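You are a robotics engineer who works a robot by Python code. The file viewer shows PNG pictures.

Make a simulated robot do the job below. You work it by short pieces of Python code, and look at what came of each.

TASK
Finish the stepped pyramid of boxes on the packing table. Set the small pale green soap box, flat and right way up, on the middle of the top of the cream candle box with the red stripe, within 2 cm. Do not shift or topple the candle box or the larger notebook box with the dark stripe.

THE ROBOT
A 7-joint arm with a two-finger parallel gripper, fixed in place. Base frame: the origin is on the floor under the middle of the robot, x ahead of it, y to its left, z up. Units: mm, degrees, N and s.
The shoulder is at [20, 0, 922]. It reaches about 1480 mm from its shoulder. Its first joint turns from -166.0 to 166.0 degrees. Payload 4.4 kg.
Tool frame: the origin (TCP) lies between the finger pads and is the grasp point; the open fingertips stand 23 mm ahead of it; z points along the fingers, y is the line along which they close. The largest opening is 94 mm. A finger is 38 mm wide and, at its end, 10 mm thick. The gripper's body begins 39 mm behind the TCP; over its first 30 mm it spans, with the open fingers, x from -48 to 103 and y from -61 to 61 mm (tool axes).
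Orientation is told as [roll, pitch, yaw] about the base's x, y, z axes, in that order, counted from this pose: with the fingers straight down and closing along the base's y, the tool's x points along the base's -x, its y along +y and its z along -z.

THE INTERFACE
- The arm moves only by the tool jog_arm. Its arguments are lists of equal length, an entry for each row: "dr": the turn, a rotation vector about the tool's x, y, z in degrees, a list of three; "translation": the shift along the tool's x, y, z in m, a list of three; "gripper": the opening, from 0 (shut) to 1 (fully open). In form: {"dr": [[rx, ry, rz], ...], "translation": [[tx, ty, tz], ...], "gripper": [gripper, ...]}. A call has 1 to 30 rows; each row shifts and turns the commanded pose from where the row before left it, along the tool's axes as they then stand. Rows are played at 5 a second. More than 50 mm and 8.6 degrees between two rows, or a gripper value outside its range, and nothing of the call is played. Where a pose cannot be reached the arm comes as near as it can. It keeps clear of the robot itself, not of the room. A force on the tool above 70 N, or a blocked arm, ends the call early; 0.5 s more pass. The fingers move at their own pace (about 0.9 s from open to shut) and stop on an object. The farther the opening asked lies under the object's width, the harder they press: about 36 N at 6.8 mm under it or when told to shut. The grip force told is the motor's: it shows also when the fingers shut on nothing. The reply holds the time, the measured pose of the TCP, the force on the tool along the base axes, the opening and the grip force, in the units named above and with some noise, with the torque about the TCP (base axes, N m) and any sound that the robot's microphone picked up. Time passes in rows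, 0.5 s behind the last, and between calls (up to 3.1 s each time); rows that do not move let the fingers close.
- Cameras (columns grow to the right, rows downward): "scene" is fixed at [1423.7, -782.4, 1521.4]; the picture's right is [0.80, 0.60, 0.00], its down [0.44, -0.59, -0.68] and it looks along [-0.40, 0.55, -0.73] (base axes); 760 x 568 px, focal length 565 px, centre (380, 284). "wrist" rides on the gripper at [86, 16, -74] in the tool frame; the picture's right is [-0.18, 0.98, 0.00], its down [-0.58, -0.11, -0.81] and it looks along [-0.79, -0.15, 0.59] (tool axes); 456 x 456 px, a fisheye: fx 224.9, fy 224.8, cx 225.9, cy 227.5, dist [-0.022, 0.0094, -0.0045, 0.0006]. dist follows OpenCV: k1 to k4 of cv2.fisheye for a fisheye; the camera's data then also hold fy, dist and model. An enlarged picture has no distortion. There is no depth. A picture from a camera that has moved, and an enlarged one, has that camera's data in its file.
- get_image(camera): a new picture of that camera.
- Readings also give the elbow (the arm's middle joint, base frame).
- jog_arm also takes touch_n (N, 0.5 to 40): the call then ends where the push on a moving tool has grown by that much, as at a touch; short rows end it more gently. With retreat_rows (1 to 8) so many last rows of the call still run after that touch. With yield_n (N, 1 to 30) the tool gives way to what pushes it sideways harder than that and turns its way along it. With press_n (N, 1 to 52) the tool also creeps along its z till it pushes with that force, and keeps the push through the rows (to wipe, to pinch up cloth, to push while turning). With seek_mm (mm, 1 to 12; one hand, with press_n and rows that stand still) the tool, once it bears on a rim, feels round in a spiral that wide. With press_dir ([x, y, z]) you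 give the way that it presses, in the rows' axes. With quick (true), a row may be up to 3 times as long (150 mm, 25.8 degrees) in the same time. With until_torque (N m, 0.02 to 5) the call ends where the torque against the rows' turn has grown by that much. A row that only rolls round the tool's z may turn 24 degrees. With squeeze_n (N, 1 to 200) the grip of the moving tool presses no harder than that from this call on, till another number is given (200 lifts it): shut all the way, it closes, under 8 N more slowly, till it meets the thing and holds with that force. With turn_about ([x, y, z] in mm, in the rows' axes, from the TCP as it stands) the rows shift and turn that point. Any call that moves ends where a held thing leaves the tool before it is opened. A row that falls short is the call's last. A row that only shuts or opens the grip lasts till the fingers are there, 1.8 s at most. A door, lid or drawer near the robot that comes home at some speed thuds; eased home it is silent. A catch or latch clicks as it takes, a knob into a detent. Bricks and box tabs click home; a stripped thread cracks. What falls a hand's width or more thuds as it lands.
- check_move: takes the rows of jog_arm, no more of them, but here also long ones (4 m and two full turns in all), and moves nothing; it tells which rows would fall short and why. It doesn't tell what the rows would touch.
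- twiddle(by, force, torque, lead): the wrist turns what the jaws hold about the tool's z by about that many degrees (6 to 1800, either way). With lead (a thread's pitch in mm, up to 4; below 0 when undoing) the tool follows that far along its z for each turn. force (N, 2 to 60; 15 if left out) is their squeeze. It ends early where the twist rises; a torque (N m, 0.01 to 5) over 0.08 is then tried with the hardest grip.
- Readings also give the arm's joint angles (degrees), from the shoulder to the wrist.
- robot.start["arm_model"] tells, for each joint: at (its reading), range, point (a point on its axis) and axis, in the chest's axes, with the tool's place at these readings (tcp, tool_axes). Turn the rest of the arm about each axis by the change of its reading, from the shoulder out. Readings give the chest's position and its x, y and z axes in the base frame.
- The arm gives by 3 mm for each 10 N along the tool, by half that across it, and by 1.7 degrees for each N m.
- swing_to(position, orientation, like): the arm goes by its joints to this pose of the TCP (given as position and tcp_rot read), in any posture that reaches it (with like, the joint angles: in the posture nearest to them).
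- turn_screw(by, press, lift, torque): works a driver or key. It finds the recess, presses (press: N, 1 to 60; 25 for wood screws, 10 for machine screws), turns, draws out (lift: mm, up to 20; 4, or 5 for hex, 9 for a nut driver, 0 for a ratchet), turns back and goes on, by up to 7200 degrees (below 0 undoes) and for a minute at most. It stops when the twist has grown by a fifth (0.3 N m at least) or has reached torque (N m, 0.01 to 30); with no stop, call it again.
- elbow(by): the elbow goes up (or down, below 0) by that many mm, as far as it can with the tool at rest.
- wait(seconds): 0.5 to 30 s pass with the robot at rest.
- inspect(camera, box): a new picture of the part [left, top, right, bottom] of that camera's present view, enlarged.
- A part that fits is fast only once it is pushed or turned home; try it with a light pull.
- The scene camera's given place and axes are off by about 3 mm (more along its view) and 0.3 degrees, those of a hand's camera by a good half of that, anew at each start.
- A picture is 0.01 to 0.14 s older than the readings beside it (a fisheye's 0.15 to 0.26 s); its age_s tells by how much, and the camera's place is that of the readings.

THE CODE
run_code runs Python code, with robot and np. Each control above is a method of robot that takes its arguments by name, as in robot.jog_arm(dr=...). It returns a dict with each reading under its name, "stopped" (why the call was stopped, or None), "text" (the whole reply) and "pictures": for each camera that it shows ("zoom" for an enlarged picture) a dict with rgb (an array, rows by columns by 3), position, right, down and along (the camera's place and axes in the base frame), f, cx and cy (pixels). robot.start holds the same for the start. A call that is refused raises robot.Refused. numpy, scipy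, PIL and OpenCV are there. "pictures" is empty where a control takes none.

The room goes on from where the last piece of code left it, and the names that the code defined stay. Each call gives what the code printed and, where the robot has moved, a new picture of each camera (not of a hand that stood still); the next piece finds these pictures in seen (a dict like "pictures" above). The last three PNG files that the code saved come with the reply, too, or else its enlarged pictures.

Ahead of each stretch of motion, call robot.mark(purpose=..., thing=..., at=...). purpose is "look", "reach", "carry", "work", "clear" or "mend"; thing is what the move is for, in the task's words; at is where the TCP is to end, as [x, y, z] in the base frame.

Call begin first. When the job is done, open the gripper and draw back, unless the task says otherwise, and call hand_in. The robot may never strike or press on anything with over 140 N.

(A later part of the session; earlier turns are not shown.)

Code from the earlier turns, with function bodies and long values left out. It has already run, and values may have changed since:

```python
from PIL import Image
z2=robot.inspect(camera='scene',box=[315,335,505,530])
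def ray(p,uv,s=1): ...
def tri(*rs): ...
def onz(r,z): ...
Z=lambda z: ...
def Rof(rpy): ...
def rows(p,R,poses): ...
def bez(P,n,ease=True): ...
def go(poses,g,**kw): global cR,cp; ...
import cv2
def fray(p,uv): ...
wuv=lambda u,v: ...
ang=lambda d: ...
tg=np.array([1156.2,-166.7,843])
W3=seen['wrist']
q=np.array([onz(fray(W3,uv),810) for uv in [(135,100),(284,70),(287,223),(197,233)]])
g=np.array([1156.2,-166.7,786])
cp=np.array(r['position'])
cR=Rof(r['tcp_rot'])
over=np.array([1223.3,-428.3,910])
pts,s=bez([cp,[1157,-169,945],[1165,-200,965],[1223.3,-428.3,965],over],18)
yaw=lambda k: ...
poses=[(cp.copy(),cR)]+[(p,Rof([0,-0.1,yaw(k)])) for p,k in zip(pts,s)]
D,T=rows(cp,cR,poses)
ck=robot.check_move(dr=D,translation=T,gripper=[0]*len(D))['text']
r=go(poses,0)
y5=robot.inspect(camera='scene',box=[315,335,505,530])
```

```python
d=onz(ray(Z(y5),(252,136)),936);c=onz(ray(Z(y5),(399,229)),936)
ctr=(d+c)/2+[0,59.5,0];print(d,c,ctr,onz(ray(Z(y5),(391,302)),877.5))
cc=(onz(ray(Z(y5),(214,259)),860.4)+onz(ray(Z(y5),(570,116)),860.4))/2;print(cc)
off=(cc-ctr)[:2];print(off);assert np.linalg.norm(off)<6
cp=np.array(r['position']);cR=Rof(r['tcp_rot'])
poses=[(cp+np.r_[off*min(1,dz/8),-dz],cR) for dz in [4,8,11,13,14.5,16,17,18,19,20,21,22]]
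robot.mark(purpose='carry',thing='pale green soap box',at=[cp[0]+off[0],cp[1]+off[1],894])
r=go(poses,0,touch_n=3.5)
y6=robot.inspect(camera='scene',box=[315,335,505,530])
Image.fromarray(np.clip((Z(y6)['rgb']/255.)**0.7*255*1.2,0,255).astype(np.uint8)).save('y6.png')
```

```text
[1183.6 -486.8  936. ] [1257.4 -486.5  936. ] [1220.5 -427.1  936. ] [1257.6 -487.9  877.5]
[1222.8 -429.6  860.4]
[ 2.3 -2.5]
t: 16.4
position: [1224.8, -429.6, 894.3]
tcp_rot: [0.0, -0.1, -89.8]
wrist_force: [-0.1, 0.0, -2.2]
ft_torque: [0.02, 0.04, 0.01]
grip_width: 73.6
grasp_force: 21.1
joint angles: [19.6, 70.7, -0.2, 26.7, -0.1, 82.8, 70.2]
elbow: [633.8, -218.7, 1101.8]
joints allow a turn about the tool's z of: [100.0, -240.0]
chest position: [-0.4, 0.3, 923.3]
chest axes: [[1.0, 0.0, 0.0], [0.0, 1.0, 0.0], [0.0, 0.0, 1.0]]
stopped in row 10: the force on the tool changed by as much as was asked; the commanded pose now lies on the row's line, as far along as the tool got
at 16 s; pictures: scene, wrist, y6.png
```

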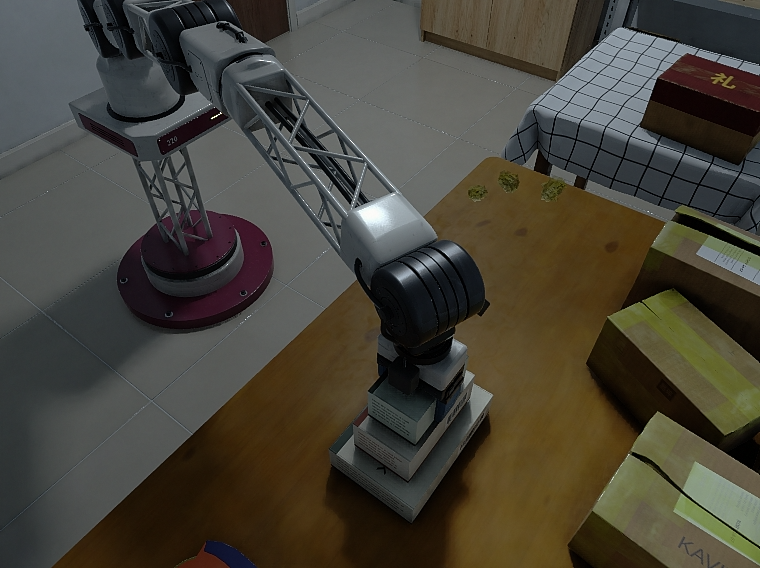

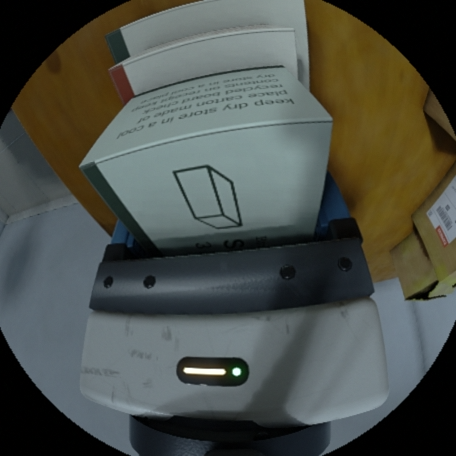

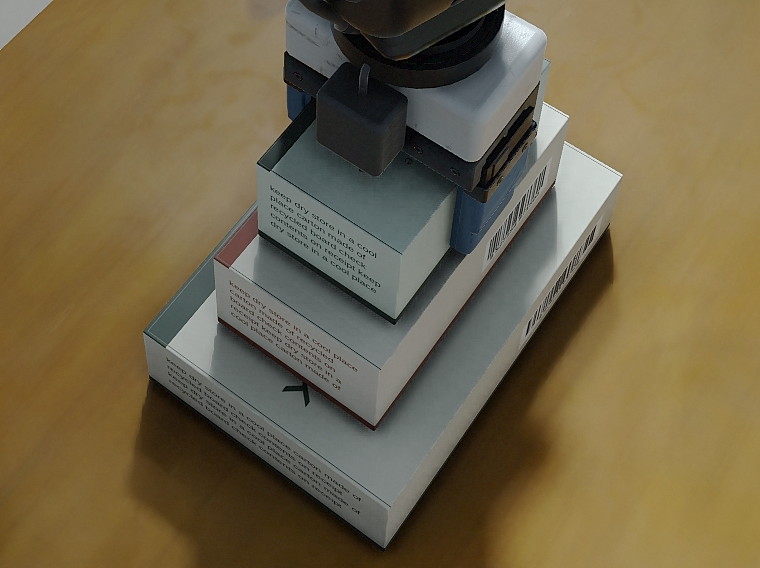

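```python
p0=cp.copy()
rel=[(0,0,0),(0,0,5),(0,0,18),(0,0,38),(0,0,60),(-6,2,80),(-22,8,98),(-44,16,112),(-66,23,123),(-82,29,130),(-88,31,133)]
poses=[(p0+np.array(d),cR) for d in rel]
D,T=rows(cp,cR,poses);ck=robot.check_move(dr=D,translation=T,gripper=[1]*len(D))['text'];print(ck)
assert 'every row is in reach' in ck
robot.mark(purpose='clear',thing='pale green soap box',at=poses[-1][0].tolist())
r=go(poses,1)
y7=robot.inspect(camera='scene',box=[315,335,505,530])
Image.fromarray(np.clip((Z(y7)['rgb']/255.)**0.7*255*1.2,0,255).astype(np.uint8)).save('y7.png')
```

```text
every row is in reach
t: 19.5
position: [1136.4, -398.2, 1025.0]
tcp_rot: [0.0, -0.1, -89.8]
wrist_force: [0.0, 0.4, 0.5]
ft_torque: [0.02, -0.02, 0.01]
grip_width: 94.1
grasp_force: 0.0
joint angles: [19.6, 50.0, 5.7, 46.8, -0.1, 77.4, 70.2]
elbow: [553.1, -186.7, 1289.9]
joints allow a turn about the tool's z of: [100.0, -240.0]
chest position: [-0.4, 0.3, 923.3]
chest axes: [[1.0, 0.0, 0.0], [0.0, 1.0, 0.0], [0.0, 0.0, 1.0]]
at 19 s; pictures: scene, wrist, y7.png
```

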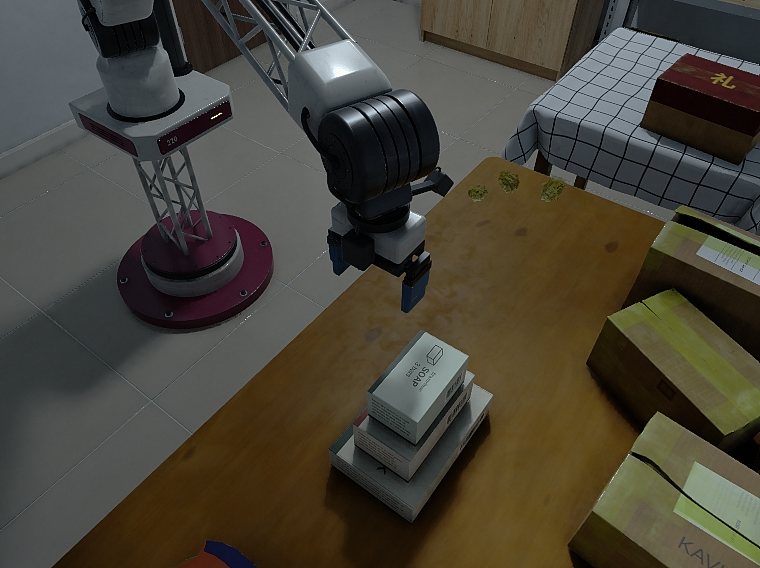

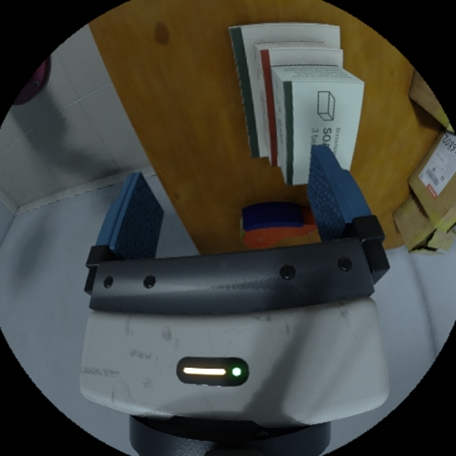

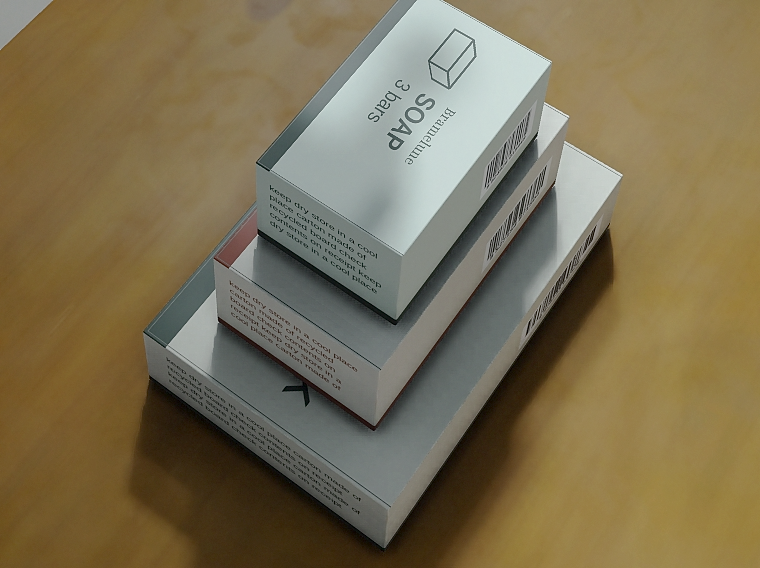

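```python
sb=(onz(ray(Z(y7),(258,235)),860.4)+onz(ray(Z(y7),(537,137)),860.4))/2
st=(onz(ray(Z(y7),(256,162)),919)+onz(ray(Z(y7),(551,62)),919))/2
print(sb,st,cc,np.linalg.norm((sb-cc)[:2]),np.linalg.norm((st-cc)[:2]))
g=lambda z,s:cv2.cvtColor(Z(z)['rgb'],cv2.COLOR_RGB2GRAY)[s].astype(np.float32)
for s in (np.s_[290:420,220:370],np.s_[420:550,220:420],np.s_[200:340,520:620]): print(cv2.phaseCorrelate(g(z2,s),g(y7,s)))
```

```text
[1223.8 -428.8  860.4] [1223.  -427.7  919. ] [1222.8 -429.6  860.4] 1.260746744387966 1.8965389176568588
((-0.03645326724728193, 0.6047166314689036), 0.45168756037582586)
((-0.064110018201049, 0.5140486114151486), 0.7626212371896814)
((-0.008825106208021793, -0.04372185533112827), 0.9368806845611997)
at 19 s; pictures: none, as the robot has not moved
```

Request:
hand_in()

```text
Handed in.
```

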